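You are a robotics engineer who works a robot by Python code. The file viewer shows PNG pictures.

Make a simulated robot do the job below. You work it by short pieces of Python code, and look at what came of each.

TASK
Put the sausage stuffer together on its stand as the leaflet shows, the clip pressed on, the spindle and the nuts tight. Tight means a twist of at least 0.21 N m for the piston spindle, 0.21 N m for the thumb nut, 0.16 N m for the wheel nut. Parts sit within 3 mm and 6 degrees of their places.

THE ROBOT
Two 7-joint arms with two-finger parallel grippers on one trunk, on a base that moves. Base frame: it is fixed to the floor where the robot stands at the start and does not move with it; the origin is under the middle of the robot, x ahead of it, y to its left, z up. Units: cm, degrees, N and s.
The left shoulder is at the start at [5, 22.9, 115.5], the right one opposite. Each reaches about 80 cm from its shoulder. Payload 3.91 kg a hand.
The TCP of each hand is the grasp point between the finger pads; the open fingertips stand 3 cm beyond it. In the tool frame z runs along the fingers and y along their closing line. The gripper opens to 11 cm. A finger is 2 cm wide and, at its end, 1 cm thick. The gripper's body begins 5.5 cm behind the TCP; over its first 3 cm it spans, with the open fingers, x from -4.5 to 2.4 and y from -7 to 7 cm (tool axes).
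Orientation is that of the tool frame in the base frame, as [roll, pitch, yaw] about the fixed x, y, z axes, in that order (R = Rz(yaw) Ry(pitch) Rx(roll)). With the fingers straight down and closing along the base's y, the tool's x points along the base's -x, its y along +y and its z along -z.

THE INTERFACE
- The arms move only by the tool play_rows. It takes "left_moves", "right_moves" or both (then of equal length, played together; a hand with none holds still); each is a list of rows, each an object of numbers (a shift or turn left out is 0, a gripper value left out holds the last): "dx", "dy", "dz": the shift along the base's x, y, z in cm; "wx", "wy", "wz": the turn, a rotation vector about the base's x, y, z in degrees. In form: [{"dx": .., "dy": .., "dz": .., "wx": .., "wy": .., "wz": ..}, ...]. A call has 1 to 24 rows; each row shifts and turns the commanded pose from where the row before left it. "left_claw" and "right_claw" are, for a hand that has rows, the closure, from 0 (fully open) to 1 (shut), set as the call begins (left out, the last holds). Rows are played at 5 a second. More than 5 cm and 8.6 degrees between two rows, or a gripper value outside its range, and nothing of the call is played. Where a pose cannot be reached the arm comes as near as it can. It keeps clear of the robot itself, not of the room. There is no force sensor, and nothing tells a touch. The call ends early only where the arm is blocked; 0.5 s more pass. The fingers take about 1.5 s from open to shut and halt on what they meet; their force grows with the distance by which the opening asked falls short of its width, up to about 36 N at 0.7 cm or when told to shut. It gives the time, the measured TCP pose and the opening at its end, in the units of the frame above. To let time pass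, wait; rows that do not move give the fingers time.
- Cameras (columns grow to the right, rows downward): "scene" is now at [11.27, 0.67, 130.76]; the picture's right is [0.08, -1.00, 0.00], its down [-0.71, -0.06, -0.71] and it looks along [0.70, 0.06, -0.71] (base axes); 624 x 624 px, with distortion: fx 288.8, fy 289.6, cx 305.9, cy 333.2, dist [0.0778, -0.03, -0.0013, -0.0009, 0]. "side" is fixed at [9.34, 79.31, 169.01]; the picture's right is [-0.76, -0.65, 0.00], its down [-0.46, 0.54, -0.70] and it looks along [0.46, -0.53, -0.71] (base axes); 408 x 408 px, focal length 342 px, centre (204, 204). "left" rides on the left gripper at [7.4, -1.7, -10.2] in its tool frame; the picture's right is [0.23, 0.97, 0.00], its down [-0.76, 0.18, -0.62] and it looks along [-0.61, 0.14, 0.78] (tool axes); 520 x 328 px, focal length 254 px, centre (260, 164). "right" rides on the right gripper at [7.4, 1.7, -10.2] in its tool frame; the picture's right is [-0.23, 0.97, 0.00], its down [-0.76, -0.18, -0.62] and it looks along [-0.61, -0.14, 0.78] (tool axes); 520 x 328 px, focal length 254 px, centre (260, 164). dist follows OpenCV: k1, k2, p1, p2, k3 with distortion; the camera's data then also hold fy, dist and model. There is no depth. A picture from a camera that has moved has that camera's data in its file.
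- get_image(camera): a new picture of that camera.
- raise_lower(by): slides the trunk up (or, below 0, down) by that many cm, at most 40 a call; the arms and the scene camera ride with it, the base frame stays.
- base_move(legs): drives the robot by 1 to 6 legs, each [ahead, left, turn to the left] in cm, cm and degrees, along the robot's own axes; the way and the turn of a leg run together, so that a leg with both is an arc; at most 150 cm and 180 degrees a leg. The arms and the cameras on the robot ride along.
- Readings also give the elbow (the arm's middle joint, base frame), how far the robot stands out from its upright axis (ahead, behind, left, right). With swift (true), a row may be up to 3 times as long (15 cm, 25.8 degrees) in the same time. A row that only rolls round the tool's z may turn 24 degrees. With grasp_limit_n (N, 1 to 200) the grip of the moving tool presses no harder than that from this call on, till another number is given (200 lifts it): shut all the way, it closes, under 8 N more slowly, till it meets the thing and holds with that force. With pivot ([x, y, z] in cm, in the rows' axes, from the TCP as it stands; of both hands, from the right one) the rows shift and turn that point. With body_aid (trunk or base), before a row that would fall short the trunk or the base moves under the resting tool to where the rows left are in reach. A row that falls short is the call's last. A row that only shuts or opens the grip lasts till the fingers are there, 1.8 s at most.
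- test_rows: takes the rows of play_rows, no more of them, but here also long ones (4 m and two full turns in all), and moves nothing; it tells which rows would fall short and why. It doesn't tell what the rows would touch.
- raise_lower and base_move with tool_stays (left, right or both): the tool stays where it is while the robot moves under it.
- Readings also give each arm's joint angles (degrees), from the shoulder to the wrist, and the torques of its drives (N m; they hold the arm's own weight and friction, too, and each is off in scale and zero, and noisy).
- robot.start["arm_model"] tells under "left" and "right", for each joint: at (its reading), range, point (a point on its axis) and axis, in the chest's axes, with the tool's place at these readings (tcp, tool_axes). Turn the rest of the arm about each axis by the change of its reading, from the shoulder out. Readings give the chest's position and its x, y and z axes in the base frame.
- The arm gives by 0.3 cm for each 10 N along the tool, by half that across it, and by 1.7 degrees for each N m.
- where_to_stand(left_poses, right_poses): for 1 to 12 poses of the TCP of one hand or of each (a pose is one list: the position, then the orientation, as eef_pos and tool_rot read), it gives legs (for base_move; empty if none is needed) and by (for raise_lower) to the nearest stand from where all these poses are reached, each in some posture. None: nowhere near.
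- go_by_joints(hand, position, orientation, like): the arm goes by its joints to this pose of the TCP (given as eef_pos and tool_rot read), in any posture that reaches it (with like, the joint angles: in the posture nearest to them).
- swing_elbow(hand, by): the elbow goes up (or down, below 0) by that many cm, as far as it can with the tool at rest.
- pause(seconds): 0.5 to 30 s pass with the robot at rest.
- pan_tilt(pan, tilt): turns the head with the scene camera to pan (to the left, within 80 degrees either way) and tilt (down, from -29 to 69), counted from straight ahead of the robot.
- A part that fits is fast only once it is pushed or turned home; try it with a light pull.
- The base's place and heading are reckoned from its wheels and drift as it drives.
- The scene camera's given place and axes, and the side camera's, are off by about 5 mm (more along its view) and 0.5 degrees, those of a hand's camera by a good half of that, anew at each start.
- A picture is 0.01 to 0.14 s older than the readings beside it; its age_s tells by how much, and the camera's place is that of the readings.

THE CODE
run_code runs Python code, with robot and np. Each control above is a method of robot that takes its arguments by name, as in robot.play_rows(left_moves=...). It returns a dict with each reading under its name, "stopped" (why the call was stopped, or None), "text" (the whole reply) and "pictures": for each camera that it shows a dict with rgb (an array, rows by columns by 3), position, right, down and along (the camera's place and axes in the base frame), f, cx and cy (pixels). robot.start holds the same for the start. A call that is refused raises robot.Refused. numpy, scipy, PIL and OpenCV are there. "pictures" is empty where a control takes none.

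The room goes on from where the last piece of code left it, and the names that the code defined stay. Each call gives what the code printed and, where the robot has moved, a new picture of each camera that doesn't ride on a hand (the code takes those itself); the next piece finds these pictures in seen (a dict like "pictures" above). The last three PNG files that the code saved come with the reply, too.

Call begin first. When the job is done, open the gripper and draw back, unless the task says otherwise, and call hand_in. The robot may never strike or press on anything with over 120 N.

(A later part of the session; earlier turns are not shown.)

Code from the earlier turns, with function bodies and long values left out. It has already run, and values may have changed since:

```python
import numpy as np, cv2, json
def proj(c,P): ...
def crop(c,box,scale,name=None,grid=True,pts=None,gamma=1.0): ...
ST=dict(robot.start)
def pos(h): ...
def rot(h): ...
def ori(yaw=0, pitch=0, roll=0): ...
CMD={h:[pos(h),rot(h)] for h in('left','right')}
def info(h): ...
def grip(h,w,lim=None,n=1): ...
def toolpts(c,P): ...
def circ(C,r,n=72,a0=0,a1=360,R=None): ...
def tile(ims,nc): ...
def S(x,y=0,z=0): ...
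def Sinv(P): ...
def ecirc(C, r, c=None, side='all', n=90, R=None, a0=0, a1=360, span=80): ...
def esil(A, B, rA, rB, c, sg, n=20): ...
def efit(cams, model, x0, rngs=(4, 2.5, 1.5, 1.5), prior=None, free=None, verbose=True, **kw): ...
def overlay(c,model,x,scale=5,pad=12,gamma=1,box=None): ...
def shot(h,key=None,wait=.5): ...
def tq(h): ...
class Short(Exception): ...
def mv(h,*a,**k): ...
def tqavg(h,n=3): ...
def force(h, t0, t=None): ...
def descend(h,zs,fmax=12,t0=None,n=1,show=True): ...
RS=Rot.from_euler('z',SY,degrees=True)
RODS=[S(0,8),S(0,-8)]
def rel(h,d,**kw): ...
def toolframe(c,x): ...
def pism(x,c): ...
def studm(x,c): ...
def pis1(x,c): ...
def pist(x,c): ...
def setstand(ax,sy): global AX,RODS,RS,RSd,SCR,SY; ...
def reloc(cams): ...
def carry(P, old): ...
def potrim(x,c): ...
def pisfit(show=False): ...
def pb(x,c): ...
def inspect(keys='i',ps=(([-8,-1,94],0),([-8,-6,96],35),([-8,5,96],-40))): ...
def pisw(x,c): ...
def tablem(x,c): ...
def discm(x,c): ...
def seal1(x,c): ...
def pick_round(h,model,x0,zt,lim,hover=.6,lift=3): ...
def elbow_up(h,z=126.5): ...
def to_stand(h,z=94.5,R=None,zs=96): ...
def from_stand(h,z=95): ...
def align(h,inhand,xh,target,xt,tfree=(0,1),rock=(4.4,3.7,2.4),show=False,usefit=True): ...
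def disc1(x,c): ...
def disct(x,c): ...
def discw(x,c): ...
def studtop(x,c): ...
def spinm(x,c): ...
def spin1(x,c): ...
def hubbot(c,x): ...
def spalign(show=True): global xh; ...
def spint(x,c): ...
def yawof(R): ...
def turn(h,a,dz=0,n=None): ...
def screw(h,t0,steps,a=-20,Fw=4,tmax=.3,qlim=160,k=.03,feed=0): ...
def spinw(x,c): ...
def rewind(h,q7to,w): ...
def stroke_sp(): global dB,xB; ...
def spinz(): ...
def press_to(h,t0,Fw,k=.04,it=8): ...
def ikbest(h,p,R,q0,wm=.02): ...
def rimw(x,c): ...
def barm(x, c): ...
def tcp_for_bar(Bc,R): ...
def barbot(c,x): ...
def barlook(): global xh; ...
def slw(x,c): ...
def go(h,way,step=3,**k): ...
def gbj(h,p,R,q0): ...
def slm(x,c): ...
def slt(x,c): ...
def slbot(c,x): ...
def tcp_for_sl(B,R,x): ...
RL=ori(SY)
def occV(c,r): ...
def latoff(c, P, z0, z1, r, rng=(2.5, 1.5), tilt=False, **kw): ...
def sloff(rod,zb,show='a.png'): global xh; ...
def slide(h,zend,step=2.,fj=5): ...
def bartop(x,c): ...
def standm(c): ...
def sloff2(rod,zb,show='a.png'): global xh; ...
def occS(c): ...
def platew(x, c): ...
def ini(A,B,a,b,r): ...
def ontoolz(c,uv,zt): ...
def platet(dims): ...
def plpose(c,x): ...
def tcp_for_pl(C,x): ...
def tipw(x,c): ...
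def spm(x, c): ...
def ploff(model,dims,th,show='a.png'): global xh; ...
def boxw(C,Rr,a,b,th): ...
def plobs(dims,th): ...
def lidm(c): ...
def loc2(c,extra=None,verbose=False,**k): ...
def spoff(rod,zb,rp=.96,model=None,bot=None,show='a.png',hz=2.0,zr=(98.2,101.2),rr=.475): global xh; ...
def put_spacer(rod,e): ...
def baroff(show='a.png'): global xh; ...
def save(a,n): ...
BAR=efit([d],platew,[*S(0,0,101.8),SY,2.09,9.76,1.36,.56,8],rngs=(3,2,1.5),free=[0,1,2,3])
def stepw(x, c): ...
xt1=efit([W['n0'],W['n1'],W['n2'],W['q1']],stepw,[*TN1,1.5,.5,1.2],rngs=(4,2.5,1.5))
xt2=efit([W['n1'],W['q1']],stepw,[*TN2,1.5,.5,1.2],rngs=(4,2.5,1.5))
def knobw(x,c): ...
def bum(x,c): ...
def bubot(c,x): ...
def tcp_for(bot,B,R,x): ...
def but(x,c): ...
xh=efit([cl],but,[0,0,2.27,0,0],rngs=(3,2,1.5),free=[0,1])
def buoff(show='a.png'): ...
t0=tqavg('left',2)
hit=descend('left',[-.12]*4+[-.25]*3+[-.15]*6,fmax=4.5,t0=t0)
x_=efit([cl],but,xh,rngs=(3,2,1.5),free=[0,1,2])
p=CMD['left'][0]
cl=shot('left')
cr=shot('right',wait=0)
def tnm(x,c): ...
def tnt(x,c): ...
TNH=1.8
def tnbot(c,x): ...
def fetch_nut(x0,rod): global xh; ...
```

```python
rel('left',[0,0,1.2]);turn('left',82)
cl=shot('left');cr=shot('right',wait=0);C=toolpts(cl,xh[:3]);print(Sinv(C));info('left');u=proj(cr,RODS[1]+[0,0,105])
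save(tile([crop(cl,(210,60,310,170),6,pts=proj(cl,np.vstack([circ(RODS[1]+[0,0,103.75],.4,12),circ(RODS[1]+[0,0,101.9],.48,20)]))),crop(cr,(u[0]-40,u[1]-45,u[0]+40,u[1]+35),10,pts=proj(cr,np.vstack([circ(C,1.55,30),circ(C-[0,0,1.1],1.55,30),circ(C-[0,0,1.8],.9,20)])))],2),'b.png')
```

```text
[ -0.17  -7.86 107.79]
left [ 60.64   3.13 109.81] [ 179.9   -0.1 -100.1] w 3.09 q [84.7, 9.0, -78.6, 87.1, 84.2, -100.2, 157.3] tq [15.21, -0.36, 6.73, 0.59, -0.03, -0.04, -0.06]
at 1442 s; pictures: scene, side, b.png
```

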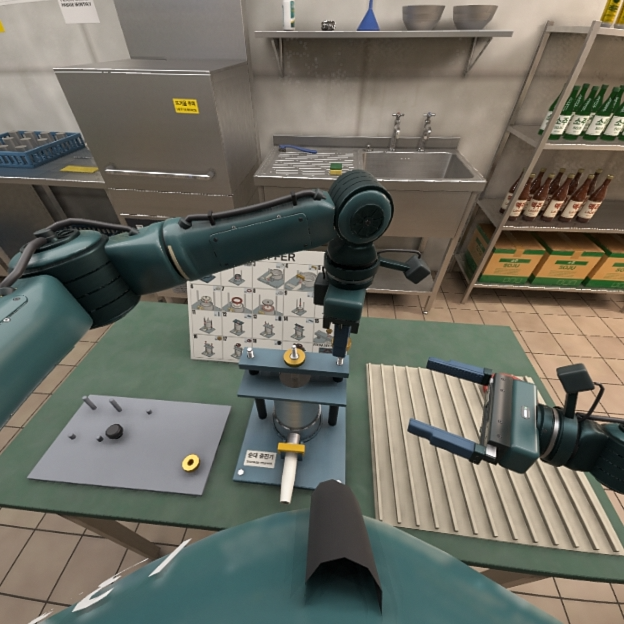

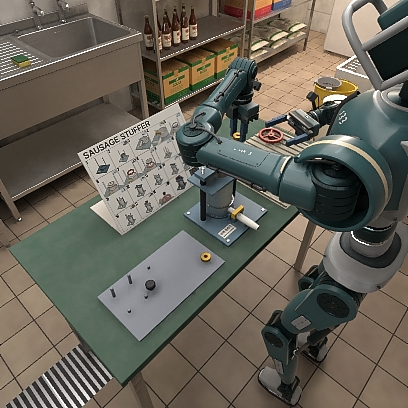

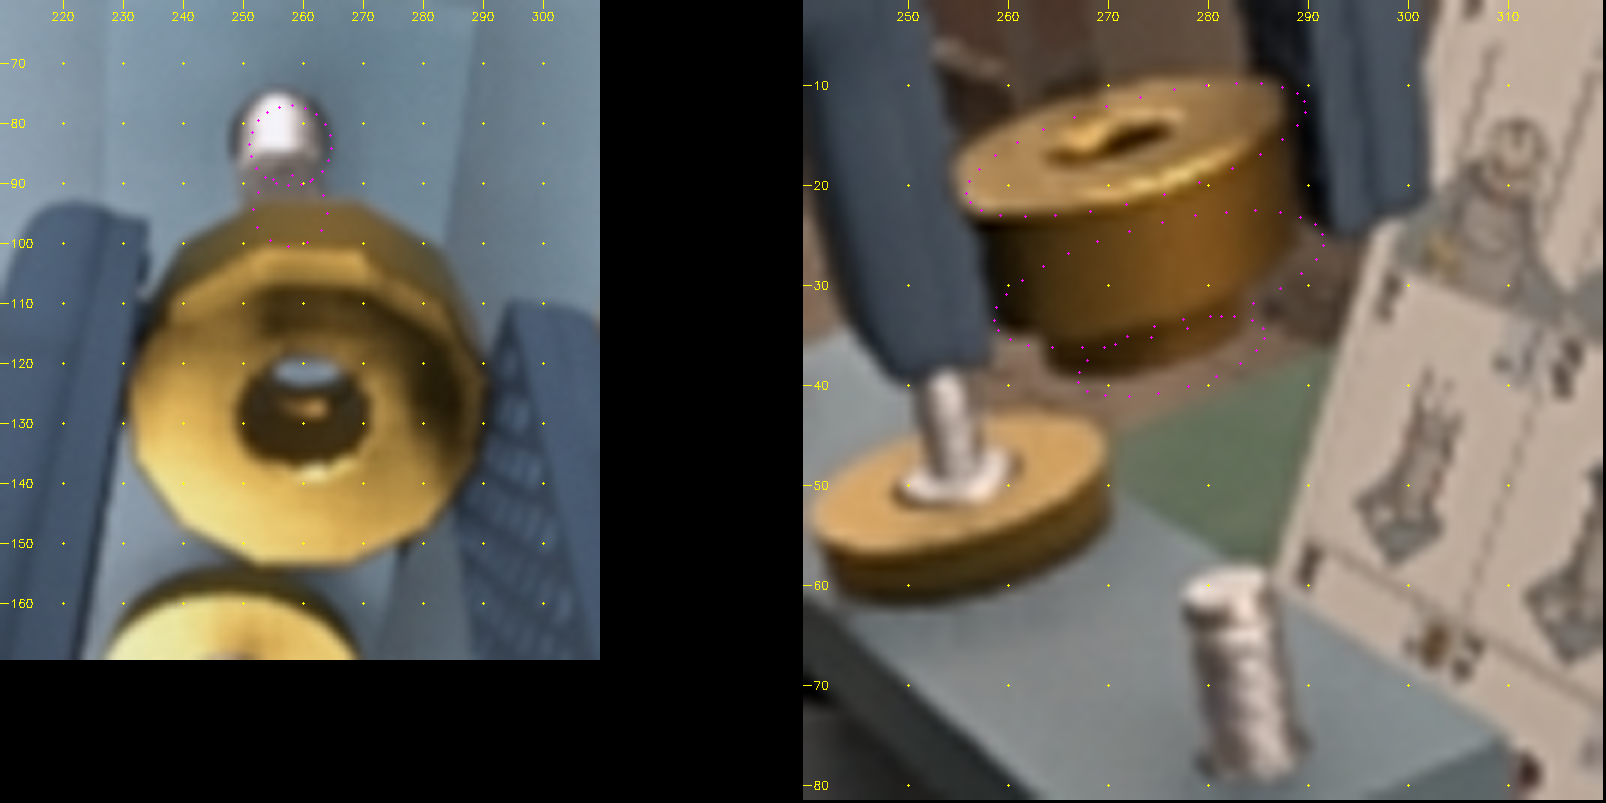

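```python
TNH=1.7
def nutlat(rod,zr=(101.95,103.2),rr=.47,show=None):
    cl=shot('left');B=tnbot(cl,xh)[0]
    v=(rod-cl['position'])[:2];v/=np.linalg.norm(v);n=np.array([-v[1],v[0],0]);v=np.r_[v,0]
    def m(x,c):
        P=rod+n*x[0]+v*x[1];return [esil(P+[0,0,zr[0]],P+[0,0,zr[1]],rr,rr,c,sg,12) for sg in(-1,1)]+[ecirc(P+[0,0,101.9],.53,c,'near',n=24,span=70)]
    x=efit([cl],m,[0.,0.],rngs=(4,2.5,1.5),verbose=False,thr=4)
    o=(B-rod)@n-x[0];o2=(B-rod)@v-x[1];print('yaw',round(yawof(cl['R'])),'B',Sinv(B),'rod',np.round(x,2),'lat off',round(o,3),'along',round(o2,2),'n',np.round(RS.inv().apply(n),2))
    return o,n,overlay(cl,lambda _,c:m(x,c)+tnt(xh,c),None,6,box=(220,60,300,165))
rel('left',[0.1,-.1,-.7])
o1,n1,a1=nutlat(RODS[1]);turn('left',-82);o2,n2,a2=nutlat(RODS[1])
e=np.r_[np.linalg.solve(np.array([n1[:2],n2[:2]]),[o1,o2]),0];print(RS.inv().apply(e))
save(tile([a1,a2],2),'a.png')
```

```text
yaw 80 B [ -0.13  -8.01 105.29] rod [-0.05  0.05] lat off 0.184 along -0.05 n [-1.   -0.09  0.  ]
yaw -2 B [ -0.13  -8.09 105.5 ] rod [-0.03 -0.02] lat off -0.033 along -0.12 n [-0.25  0.97  0.  ]
[-0.18 -0.08  0.  ]
at 1445 s; pictures: scene, side, a.png
```

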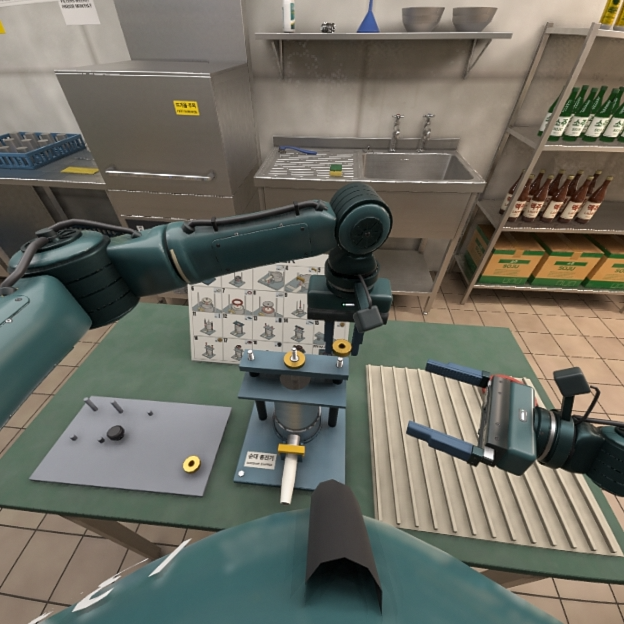

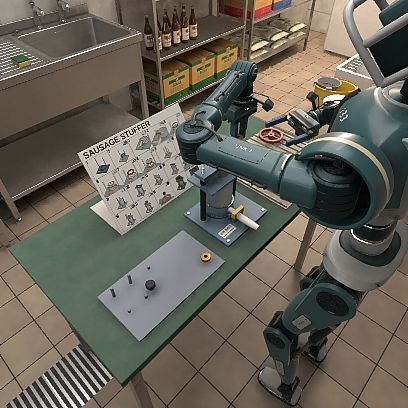

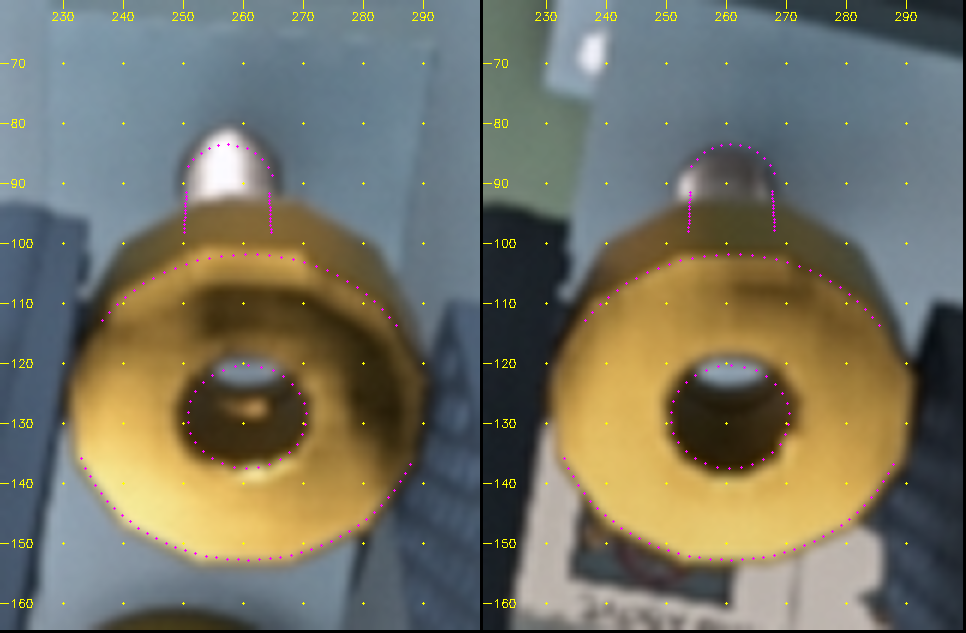

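```python
rel('left',RS.apply([.15,.05,-1.2]));o2,n2,a2=nutlat(RODS[1]);turn('left',82);o1,n1,a1=nutlat(RODS[1])
def hubside(rod,rh=.9):
    cr=shot('right');B=tnbot({'tcp':pos('left'),'R':rot('left')},xh)[0]
    a,r,n,m2=latoff(cr,rod,102.1,103.3,.46,rng=(2,1.5));b,rb,_,m3=latoff(cr,rod,B[2]+.0,B[2]+.4,rh,rng=(2.5,1.5),thr=3)
    print('right: rod',round(a,2),round(r,2),'hub',round(b,2),round(rb,2),'off',round(b-a,2),'n',np.round(RS.inv().apply(n),2));u=proj(cr,rod+[0,0,104])
    return b-a,n,overlay(cr,lambda x,c:m2+m3,None,10,box=(u[0]-32,u[1]-35,u[0]+32,u[1]+28))
o3,n3,a3=hubside(RODS[1])
save(tile([a2,a1,a3],3),'b.png')
```

```text
yaw -2 B [  0.21  -7.96 104.24] rod [-0.11  0.07] lat off 0.099 along 0.14 n [-0.24  0.97  0.  ]
yaw 80 B [  0.06  -7.92 104.13] rod [ 0.03 -0.09] lat off -0.105 along 0.17 n [-0.99 -0.12  0.  ]
right: rod 0.04 0.47 hub 0.13 0.95 off 0.09 n [-0.92  0.39  0.  ]
at 1449 s; pictures: scene, side, b.png
```

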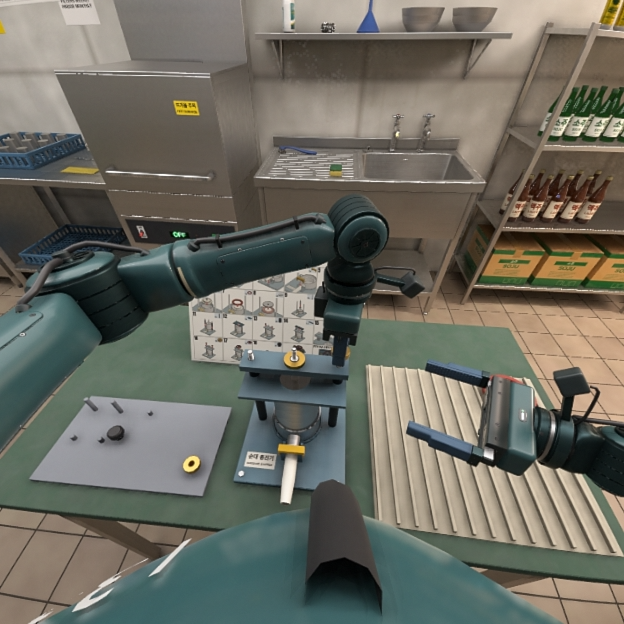

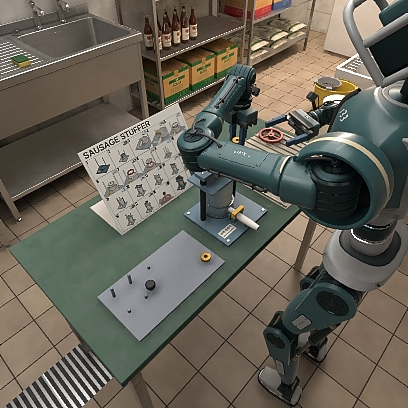

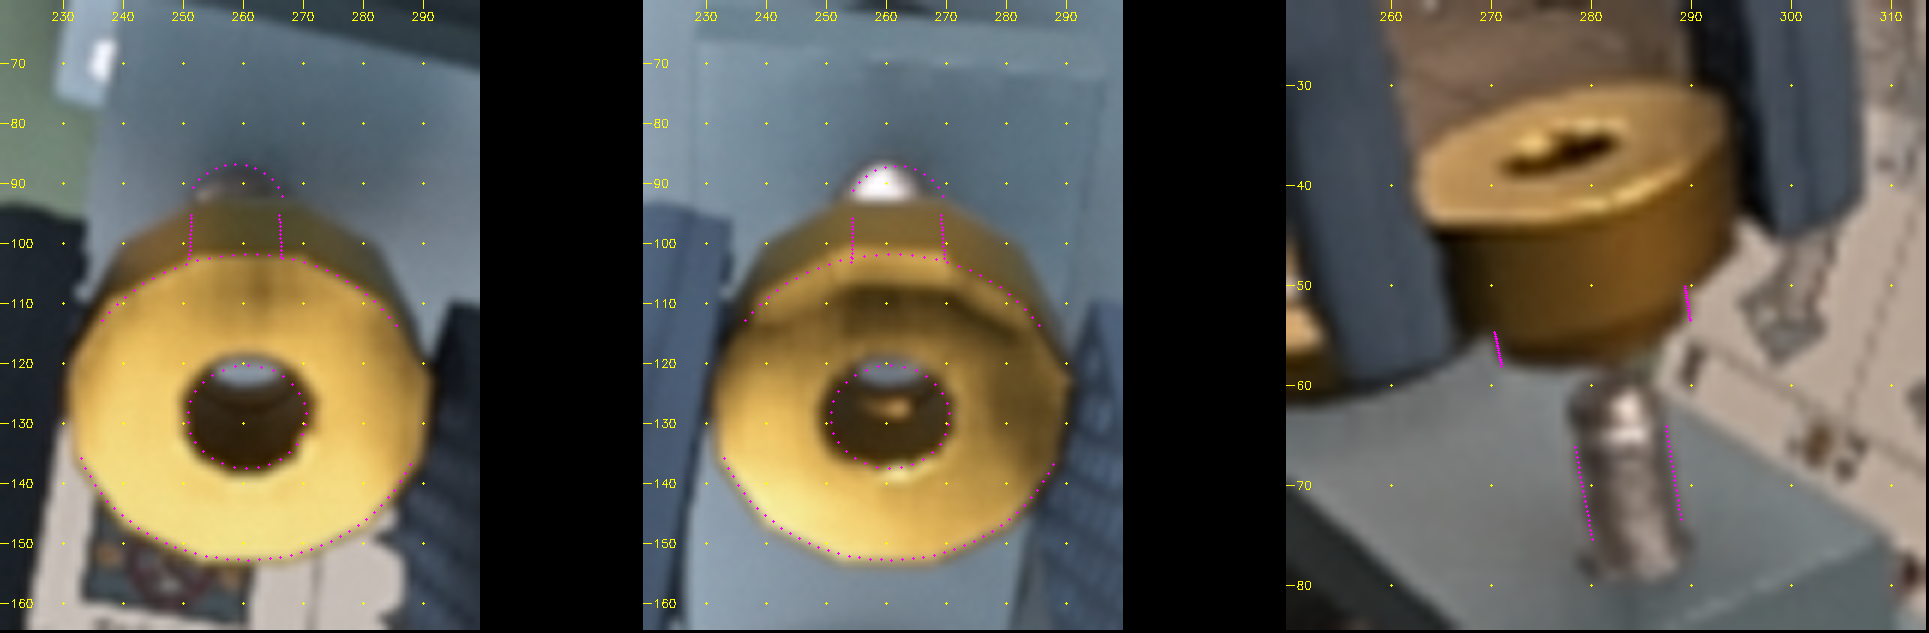

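```python
rel('left',RS.apply([.0,-.08,0]));o3,n3,a3=hubside(RODS[1]);t0=tqavg('left',3)
hit=descend('left',[-.15]*9,fmax=4,t0=t0);print(hit)
cl=shot('left');x_=efit([cl],tnt,xh,rngs=(2,1.5),free=[0,1,2]);print(Sinv(tnbot(cl,x_)[0]));cr=shot('right',wait=0)
save(tile([overlay(cl,tnt,x_,6,box=(220,60,300,165)),crop(cr,(250,25,315,88),10)],2),'a.png')
```

```text
right: rod 0.05 0.47 hub 0.16 0.97 off 0.12 n [-0.92  0.39  0.  ]
cmd [  0.2   -8.12 107.54] meas [ -0.14  -8.05 107.7 ] F [-0.3  0.3  0.6]
cmd [  0.2   -8.12 107.39] meas [ -0.17  -8.16 107.61] F [-0.2  0.4  1.1]
cmd [  0.2   -8.12 107.24] meas [ -0.17  -8.02 107.48] F [-0.3  0.1  0.7]
cmd [  0.2   -8.12 107.09] meas [ -0.03  -8.14 107.23] F [-0.1  0.2  0.4]
cmd [  0.2   -8.12 106.94] meas [ -0.08  -8.07 107.22] F [ 0.2 -0.3  1. ]
cmd [  0.2   -8.12 106.79] meas [ -0.04  -8.04 106.87] F [-0.3  0.1  0.5]
cmd [  0.2   -8.12 106.64] meas [ -0.08  -8.01 106.71] F [-0.1 -0.2 -0.5]
cmd [  0.2   -8.12 106.49] meas [ -0.04  -7.99 106.56] F [-0.2  0.2  0.7]
cmd [  0.2   -8.12 106.34] meas [ -0.01  -8.01 106.48] F [-0.3  0.2  0.9]
False
fit [0.051, -0.028, 1.832, 0.0, 0.0] n 79 med 0.32
[  0.06  -8.08 102.93]
at 1456 s; pictures: scene, side, a.png
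```

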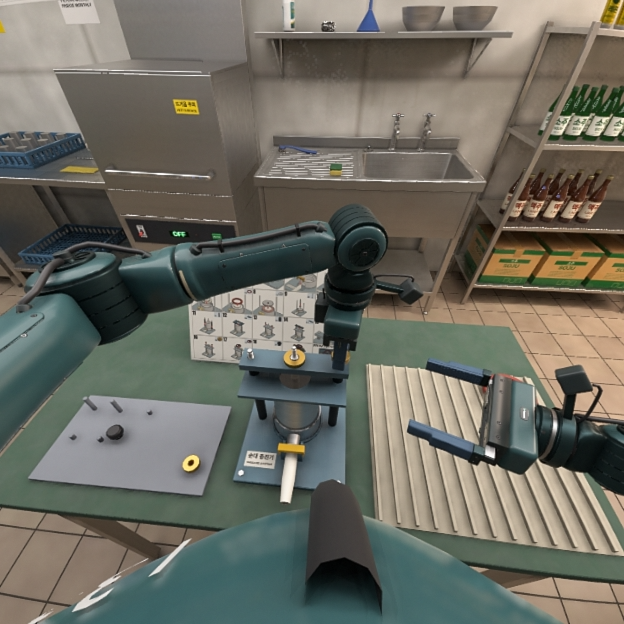

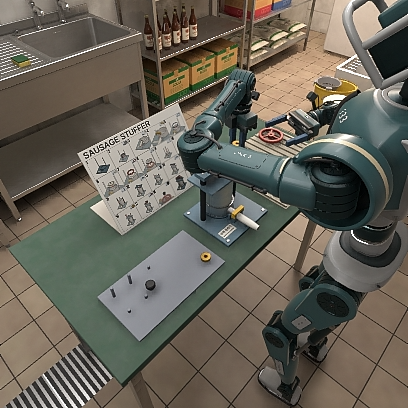

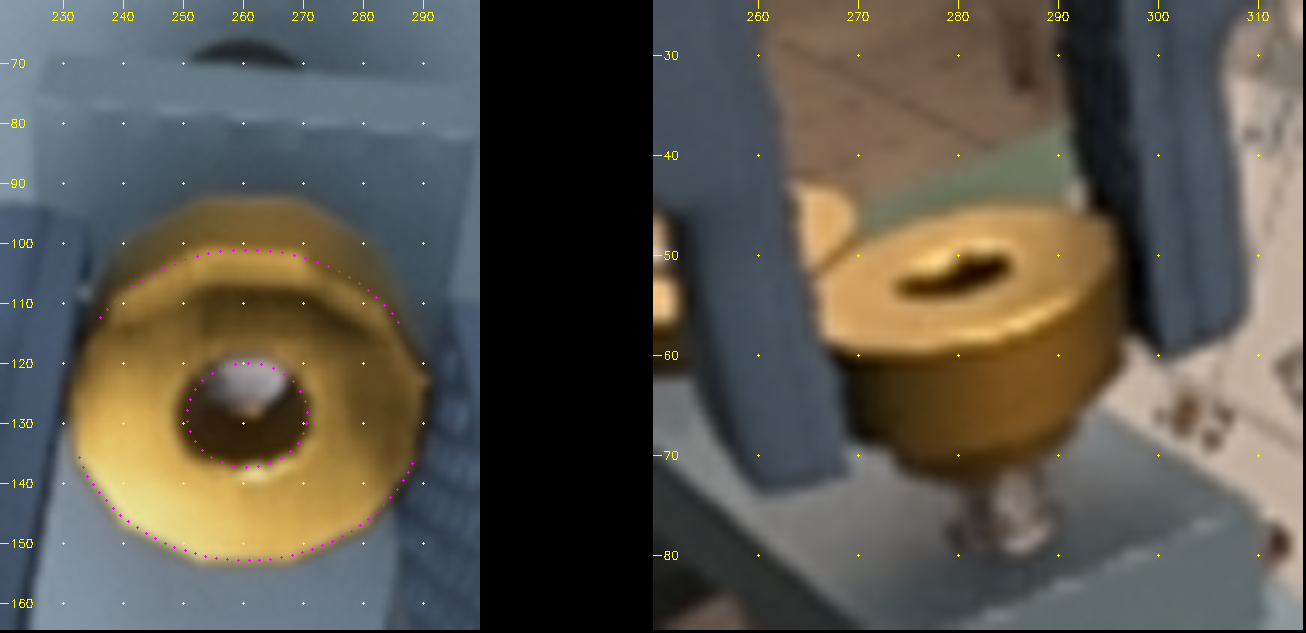

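```python
hit=descend('left',[-.1]*9,fmax=4,t0=t0);print(hit)
cl=shot('left');x_=efit([cl],tnt,xh,rngs=(2,1.5),free=[0,1,2]);print(Sinv(tnbot(cl,x_)[0]));cr=shot('right',wait=0)
save(tile([overlay(cl,tnt,x_,6,box=(220,60,300,165)),crop(cr,(250,25,315,88),10)],2),'b.png')
```

```text
cmd [  0.2   -8.12 106.24] meas [ -0.03  -8.09 106.43] F [-0.2  0.2  1. ]
cmd [  0.2   -8.12 106.14] meas [ -0.03  -8.09 106.42] F [-0.4  0.5  1.4]
cmd [  0.2   -8.12 106.04] meas [ -0.03  -8.14 106.21] F [ 0.2 -0.2  0.9]
cmd [  0.2   -8.12 105.94] meas [ -0.03  -8.13 106.2 ] F [-0.3  0.2  1.5]
cmd [  0.2   -8.12 105.84] meas [  0.1   -8.18 106.15] F [ 2.3 -0.6  0.8]
cmd [  0.2   -8.12 105.74] meas [  0.1   -8.18 106.15] F [ 1.8 -0.1  4.4]
True
fit [0.1, -0.029, 1.781, 0.0, 0.0] n 73 med 0.26
[  0.13  -8.27 102.61]
at 1459 s; pictures: scene, side, b.png
```

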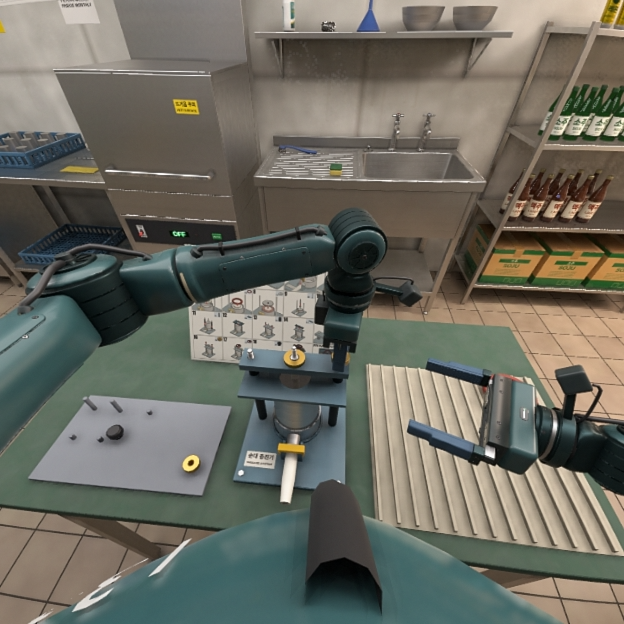

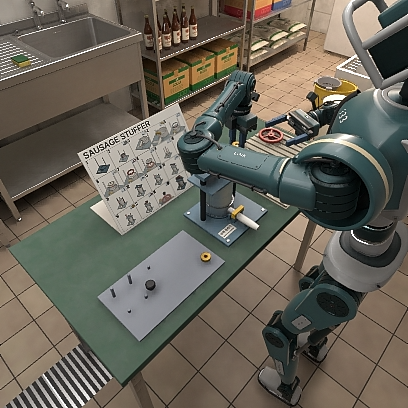

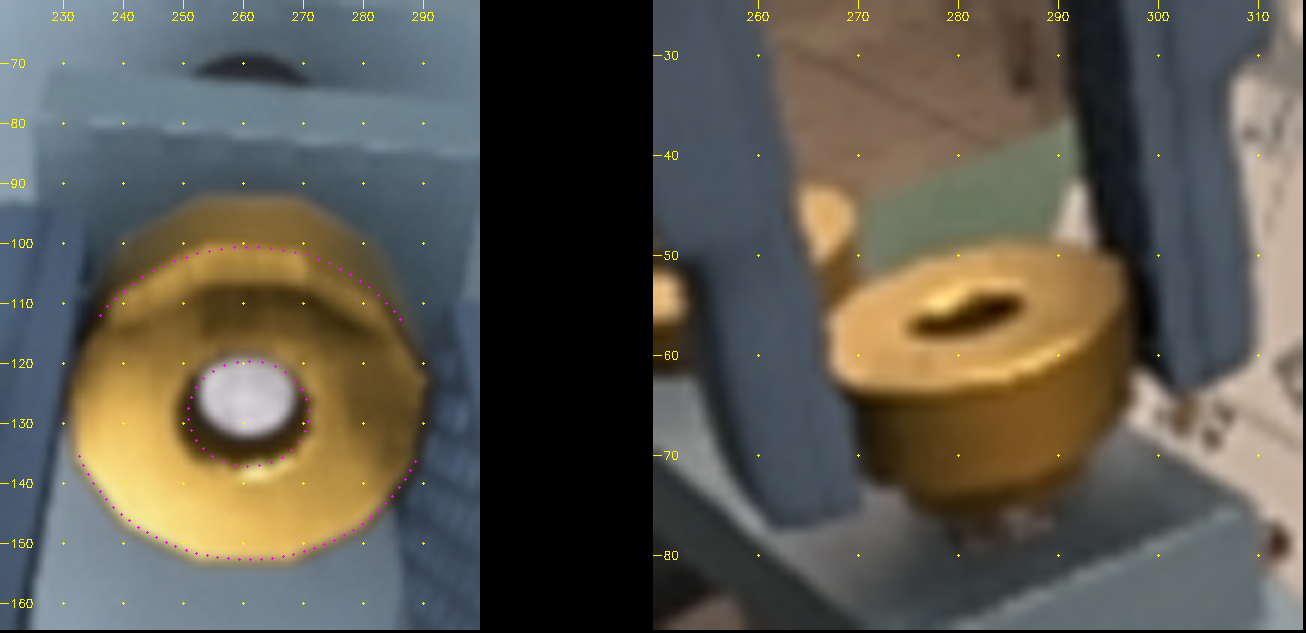

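```python
print(grip('left',0,lim=18,n=2))
print(screw('left',t0,16,a=-20,Fw=4,tmax=.22))
cr=shot('right',wait=0);cl=shot('left',wait=0);x_=efit([cl],tnt,xh,rngs=(2,1.5),free=[0,1,2])
save(tile([overlay(cl,tnt,x_,6,box=(220,60,300,165)),crop(cr,(250,25,315,88),10)],2),'a.png')
```

```text
3.14
yaw    59.8 lag   0.3 q7  136.7 cmdz 105.72 z 106.14 F [3.1 0.2 3.3] t7 -0.06 w 3.14
yaw    39.8 lag   0.4 q7  116.6 cmdz 105.70 z 106.13 F [0.9 0.6 3.6] t7 -0.07 w 3.14
yaw    19.8 lag   0.2 q7   96.5 cmdz 105.68 z 106.12 F [0.6 0.2 3.4] t7 -0.09 w 3.14
yaw    -0.2 lag  -0.1 q7   76.4 cmdz 105.67 z 106.11 F [0.5 0.5 3.6] t7 -0.04 w 3.14
yaw   -20.2 lag   0.3 q7   56.8 cmdz 105.66 z 106.11 F [-0.1 -0.4  4.3] t7 -0.05 w 3.14
yaw   -40.2 lag   0.4 q7   36.9 cmdz 105.66 z 106.10 F [2.3 0.1 4. ] t7 -0.08 w 3.14
yaw   -60.2 lag  -0.2 q7   16.5 cmdz 105.66 z 106.01 F [0.4 0.3 4. ] t7 -0.07 w 3.14
yaw   -80.2 lag   0.1 q7   -3.3 cmdz 105.66 z 106.00 F [0.  2.5 4.9] t7 -0.09 w 3.14
yaw  -100.2 lag   0.2 q7  -23.3 cmdz 105.69 z 105.99 F [1.  1.7 4.4] t7 -0.05 w 3.14
yaw  -120.2 lag   0.0 q7  -43.3 cmdz 105.70 z 105.98 F [0.5 0.3 4.8] t7 -0.09 w 3.14
yaw  -140.2 lag  -0.1 q7  -63.4 cmdz 105.72 z 105.97 F [2.3 0.3 4.1] t7 0.04 w 3.14
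yaw  -160.2 lag   0.0 q7  -83.1 cmdz 105.73 z 105.97 F [2.6 0.4 3.8] t7 -0.10 w 3.14
yaw   179.8 lag  -0.1 q7 -103.3 cmdz 105.72 z 105.96 F [ 2.2 -0.   2.8] t7 -0.06 w 3.14
yaw   159.8 lag   0.2 q7 -122.8 cmdz 105.69 z 105.99 F [ 2.5 -1.7  2.3] t7 -0.09 w 3.14
yaw   139.8 lag   0.2 q7 -142.9 cmdz 105.63 z 105.98 F [ 3.  -1.8  2.9] t7 -0.05 w 3.14
wrist limit
limit
fit [0.119, -0.032, 1.76, 0.0, 0.0] n 46 med 0.18
at 1469 s; pictures: scene, side, a.png
```

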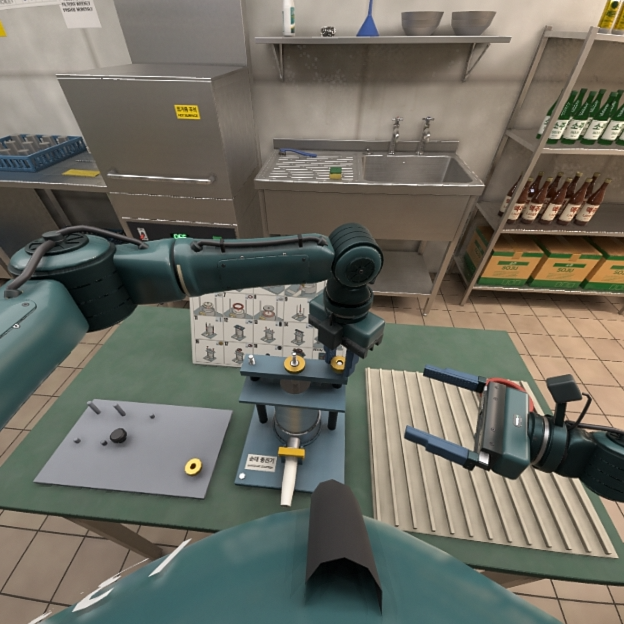

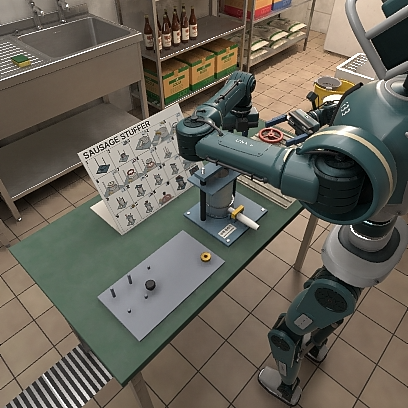

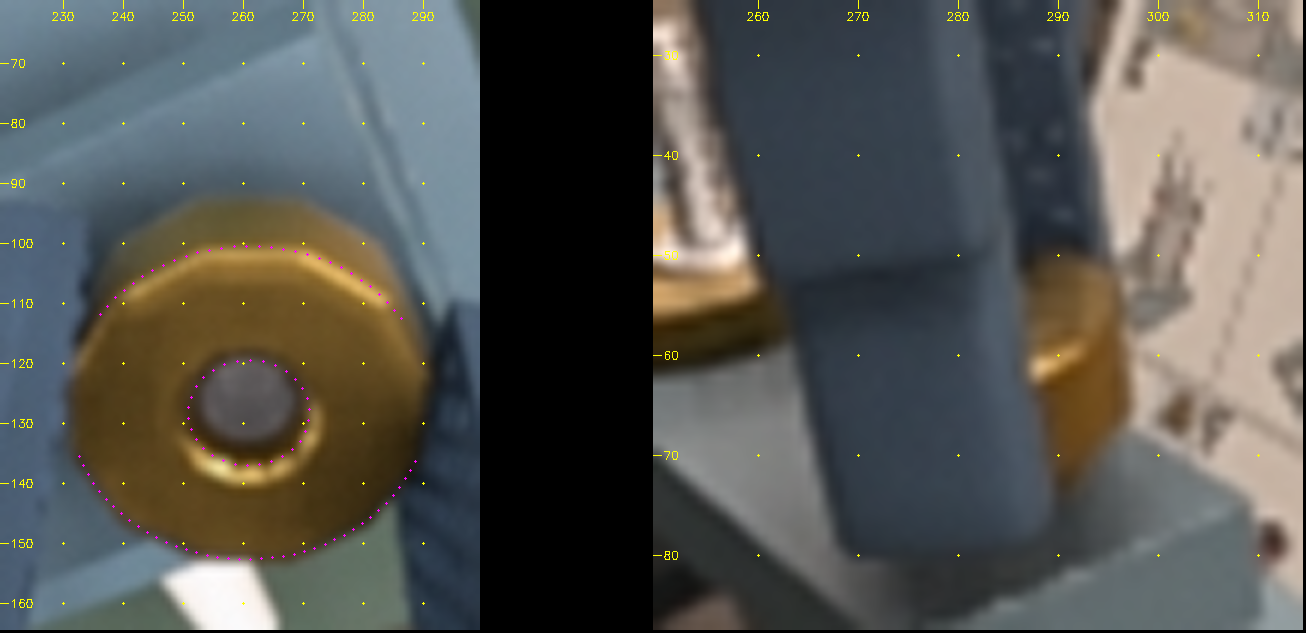

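```python
def stroke_loop(t0,n,wopen,lim=18,tmax=.2,back=300,look=None,zt=None):
    for k in range(n):
        F=force('left',t0);rel('left',[0,0,float(np.clip(F[2]/22+.06,0,.3))])
        grip('left',wopen,lim=200,n=2);turn('left',back,n=int(np.ceil(back/23)))
        if look:
            c=shot('left');x=efit([c],look,[0,0,zt,0,0],rngs=(3,2,1.5),free=[0,1,2],verbose=False);print('nut in tool',np.round(x[:3],2),'top',Sinv(toolpts(c,x[:3])))
            d=toolpts(c,x[:3])-toolpts(c,[0,0,zt])
            if np.abs(d).max()>.5: raise Short('off')
            if np.abs(d).max()>.1: rel('left',d*.7)
        print('w',grip('left',0,lim=lim,n=3));press_to('left',t0,4)
        import io,contextlib
        buf=io.StringIO()
        with contextlib.redirect_stdout(buf): r=screw('left',t0,back//20,a=-20,Fw=4,tmax=tmax,qlim=166)
        L=buf.getvalue().strip().split('\n');print(L[0]);print(' '.join(l.split('t7 ')[1].split()[0] for l in L if 't7 ' in l));print('\n'.join(L[-2:]))
        if r=='torque': return r
    return r
print(stroke_loop(t0,5,4.4,look=tnt,zt=1.82))
cr=shot('right',wait=0);cl=shot('left',wait=0)
save(tile([crop(cl,(220,60,300,165),6),crop(cr,(250,25,315,88),10)],2),'b.png')
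```

```text
nut in tool [ 0.03 -0.14  1.88] top [  0.06  -8.05 104.1 ]
w 3.1
yaw    59.8 lag   0.0 q7  134.9 cmdz 105.67 z 106.03 F [0.9 1.1 4.2] t7 -0.08 w 3.1
-0.08 -0.12 -0.06 -0.09 -0.06 -0.08 -0.07 -0.01 -0.02 -0.06 -0.08 -0.06 -0.05 -0.09 -0.07
yaw   159.8 lag   0.2 q7 -123.2 cmdz 105.66 z 105.81 F [-1.1  2.5  1.6] t7 -0.09 w 3.1
yaw   139.8 lag   0.0 q7 -143.2 cmdz 105.59 z 105.80 F [-0.4  0.2  3.1] t7 -0.07 w 3.1
nut in tool [-0.06 -0.04  2.01] top [  0.11  -8.1  104.02]
w 3.11
yaw    59.8 lag   0.4 q7  135.7 cmdz 105.52 z 105.71 F [-0.   3.1  3. ] t7 -0.08 w 3.11
-0.08 -0.08 -0.08 -0.08 -0.10 -0.01 -0.07 -0.09 -0.06 -0.10 -0.07 -0.03 -0.09 -0.05 -0.07
yaw   159.8 lag   0.1 q7 -123.2 cmdz 105.38 z 105.66 F [-3.1 -0.3  4.1] t7 -0.05 w 3.11
yaw   139.8 lag   0.3 q7 -143.0 cmdz 105.38 z 105.54 F [-1.3 -0.2  3.2] t7 -0.07 w 3.11
nut in tool [ 0.05 -0.07  1.88] top [  0.09  -8.16 103.89]
w 3.1
yaw    59.8 lag   0.1 q7  135.6 cmdz 105.46 z 105.74 F [1.1 0.3 4.2] t7 -0.08 w 3.1
-0.08 -0.04 -0.08 -0.06 -0.07 -0.09 -0.06 -0.07 -0.05 -0.05 -0.05 -0.08 -0.08 -0.06 -0.08
yaw   159.8 lag   0.0 q7 -123.4 cmdz 105.28 z 105.74 F [-1.7  2.2  5.7] t7 -0.06 w 3.1
yaw   139.8 lag   0.2 q7 -142.9 cmdz 105.33 z 105.73 F [-2.2  2.5  4. ] t7 -0.08 w 3.1
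nut in tool [0.06 0.   1.98] top [  0.12  -8.23 103.72]
w 3.13
yaw    59.8 lag   0.0 q7  136.4 cmdz 105.32 z 105.70 F [0.2 0.6 3.6] t7 -0.08 w 3.13
-0.08 -0.08 -0.06 -0.07 -0.07 -0.09 -0.05 -0.05 -0.09 -0.13 -0.12 -0.14 -0.18 -0.23
yaw   179.8 lag   0.6 q7 -102.7 cmdz 105.24 z 105.49 F [-1.   2.4  4.2] t7 -0.18 w 3.13
yaw   159.8 lag   0.3 q7 -123.0 cmdz 105.24 z 105.48 F [-0.5  0.3  4. ] t7 -0.23 w 3.13
torque
at 1537 s; pictures: scene, side, b.png
```

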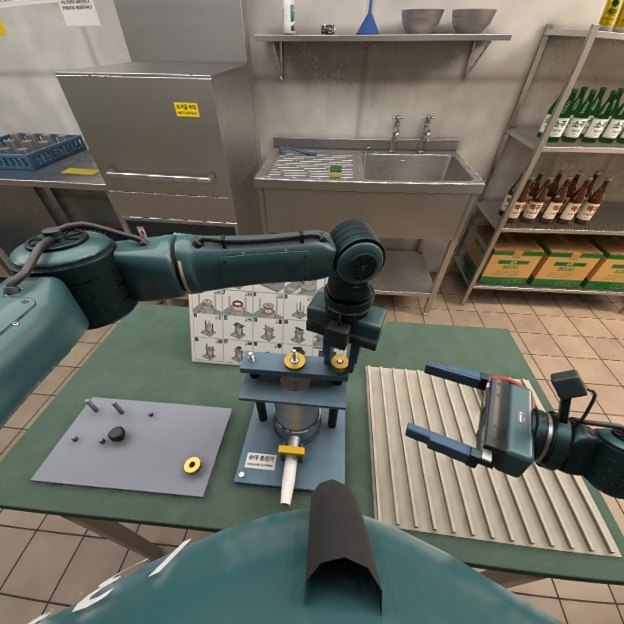

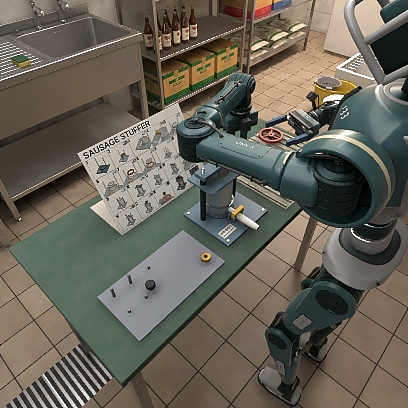

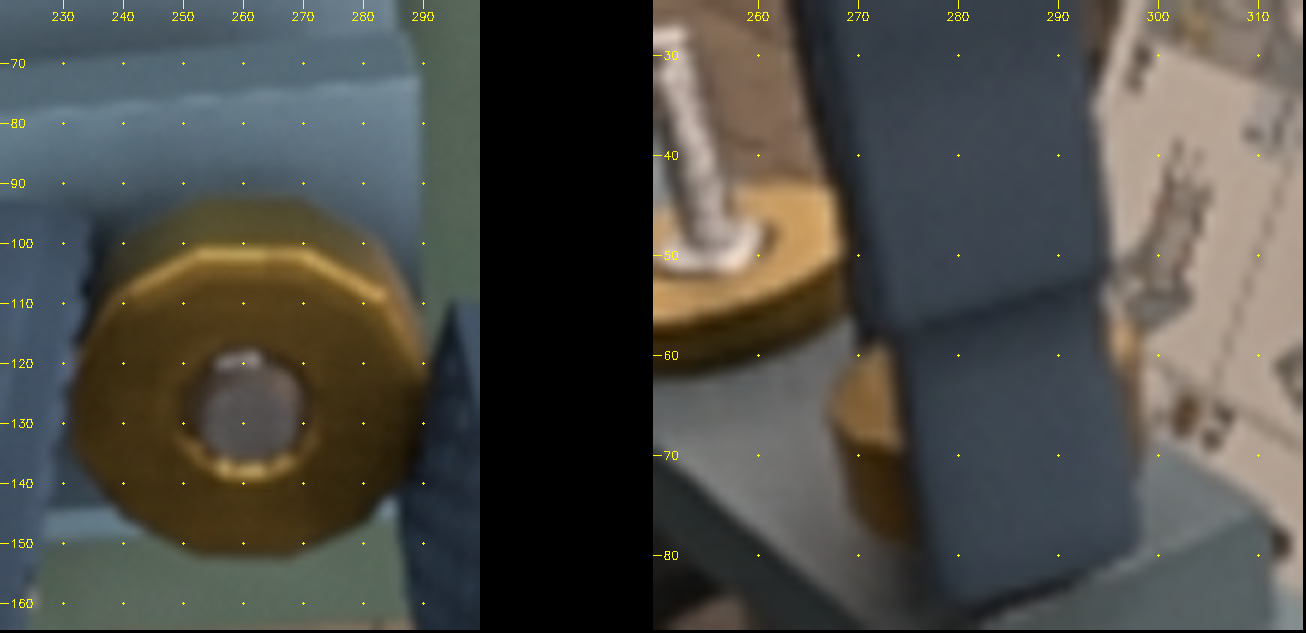

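```python
def tighten(t0,wopen,back,target,look=None,zt=None,nmax=30,a=-10,Fw=3):
    F=force('left',t0);rel('left',[0,0,float(np.clip(F[2]/22+.06,0,.3))])
    grip('left',wopen,lim=200,n=2);turn('left',back+6,n=int(np.ceil(back/22)));turn('left',-6)
    fr=tqavg('left',3)[6]-t0[6];print('free-running drive reading',round(fr,3))
    if look:
        c=shot('left');x=efit([c],look,[0,0,zt,0,0],rngs=(3,2,1.5),free=[0,1,2],verbose=False);print('nut in tool',np.round(x[:3],2),'top',Sinv(toolpts(c,x[:3])))
        d=toolpts(c,x[:3])-toolpts(c,[0,0,zt])
        if np.abs(d).max()>.5: raise Short('off')
        if np.abs(d).max()>.1: rel('left',d*.7)
    print('w',grip('left',0,lim=200,n=3));press_to('left',t0,Fw)
    for i in range(nmax):
        if ST['left_joint angles'][6]+a<-165: print('limit');return False
        turn('left',a);t1=tq('left');t=(tqavg('left',2)*2+t1)/3;t7=t[6]-t0[6]
        print(f"yaw {yawof(CMD['left'][1]):7.1f} lag {(rot('left')*CMD['left'][1].inv()).as_rotvec(degrees=True)[2]:4.1f} z {pos('left')[2]:.2f} F {np.round(force('left',t0,t),1)} t7 {t7:.3f} w {ST['left_width']}")
        if abs(t7)>target: return True
    return False
print(tighten(t0,4.4,240,.41,look=tnt,zt=1.82))
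cl=shot('left',wait=0);cr=shot('right',wait=0)
save(tile([crop(cl,(220,60,300,165),6),crop(cr,(250,25,315,88),10)],2),'a.png')
```

```text
free-running drive reading 0.0
nut in tool [-0.07  0.06  2.19] top [ -0.01  -8.   103.51]
w 3.08
yaw    29.8 lag  0.4 z 105.42 F [-0.6  3.2  3.1] t7 -0.220 w 3.08
yaw    19.8 lag  0.4 z 105.42 F [0.5 0.2 3.6] t7 -0.230 w 3.08
yaw     9.8 lag  0.6 z 105.42 F [0.4 0.1 3.5] t7 -0.277 w 3.08
yaw    -0.2 lag  0.5 z 105.36 F [ 0.5 -0.1  3.7] t7 -0.267 w 3.08
yaw   -10.2 lag  0.5 z 105.36 F [ 3.  -2.2  3. ] t7 -0.287 w 3.08
yaw   -20.2 lag  0.5 z 105.36 F [ 2.7 -2.5  1.3] t7 -0.320 w 3.12
yaw   -30.2 lag  0.1 z 105.44 F [-0.4 -0.5  3.7] t7 -0.193 w 3.07
yaw   -40.2 lag  0.5 z 105.38 F [-0.2 -1.   3.8] t7 -0.330 w 3.04
yaw   -50.2 lag  0.5 z 105.38 F [ 0.2 -0.   0.9] t7 -0.297 w 3.04
yaw   -60.2 lag  1.2 z 105.38 F [-1.7 -1.   0.3] t7 -0.597 w 3.04
True
at 1561 s; pictures: scene, side, a.png
```

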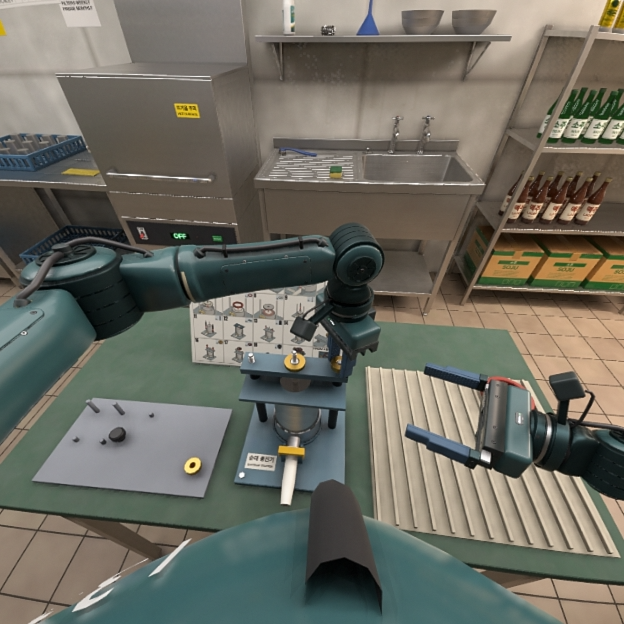

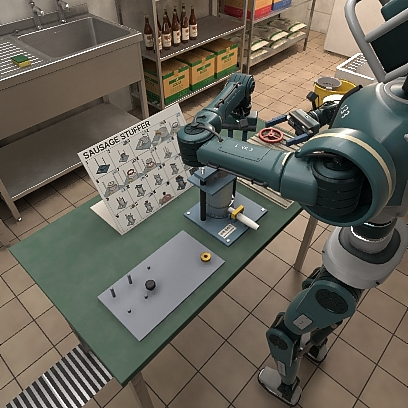

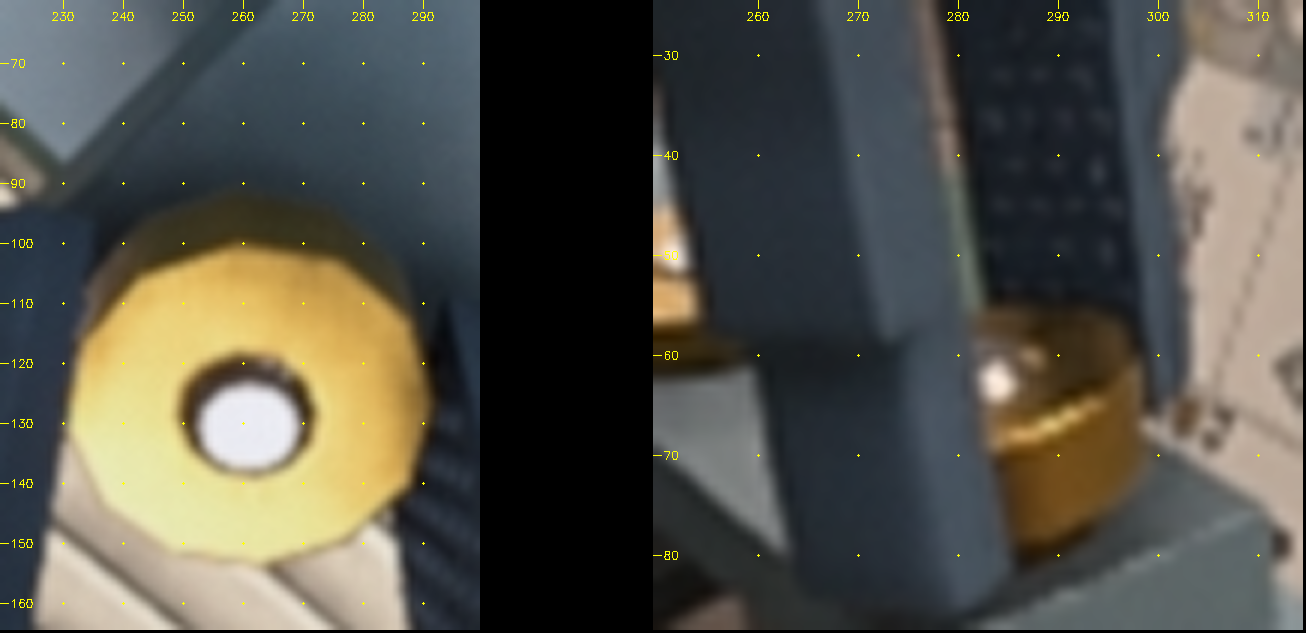

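```python
print(tq('left')[6]-t0[6]);grip('left',4.4,lim=200,n=3)
p=CMD['left'][0];mv('left',[p[0],p[1],112],CMD['left'][1],step=2,maxerr=2);turn('left',58)
cr=shot('right');save(crop(cr,(215,15,315,105),8),'c.png')
go('left',[(S(-3,-4,112),RL)])
fetch_nut(xt2,RODS[0])
```

```text
-0.6133333333333334
[-0.08 -0.2   6.67]
[-0.13  0.14  3.75]
[ 0.06 -0.1   1.81] [-0.49  0.25  0.62]
w 3.12
fit [-0.024, 0.007, 1.995, 0.0, 0.0] n 76 med 0.36
left [49.84 30.97 88.39] [-179.9    0.1 -179.9] w 3.12 q [56.2, 61.6, -91.0, 118.4, 60.2, -71.4, 62.4] tq [8.3, 3.23, 5.17, 2.68, 0.0, -0.04, -0.05]
left [ 61.16  19.1  108.39] [179.9  -0.1 178. ] w 3.12 q [82.6, 36.3, -78.8, 103.3, 85.8, -98.1, 64.5] tq [14.18, 1.09, 6.92, 0.79, -0.08, 0.01, -0.02]
[ -0.25   8.07 104.77]
at 1585 s; pictures: scene, side, c.png, a.png
```

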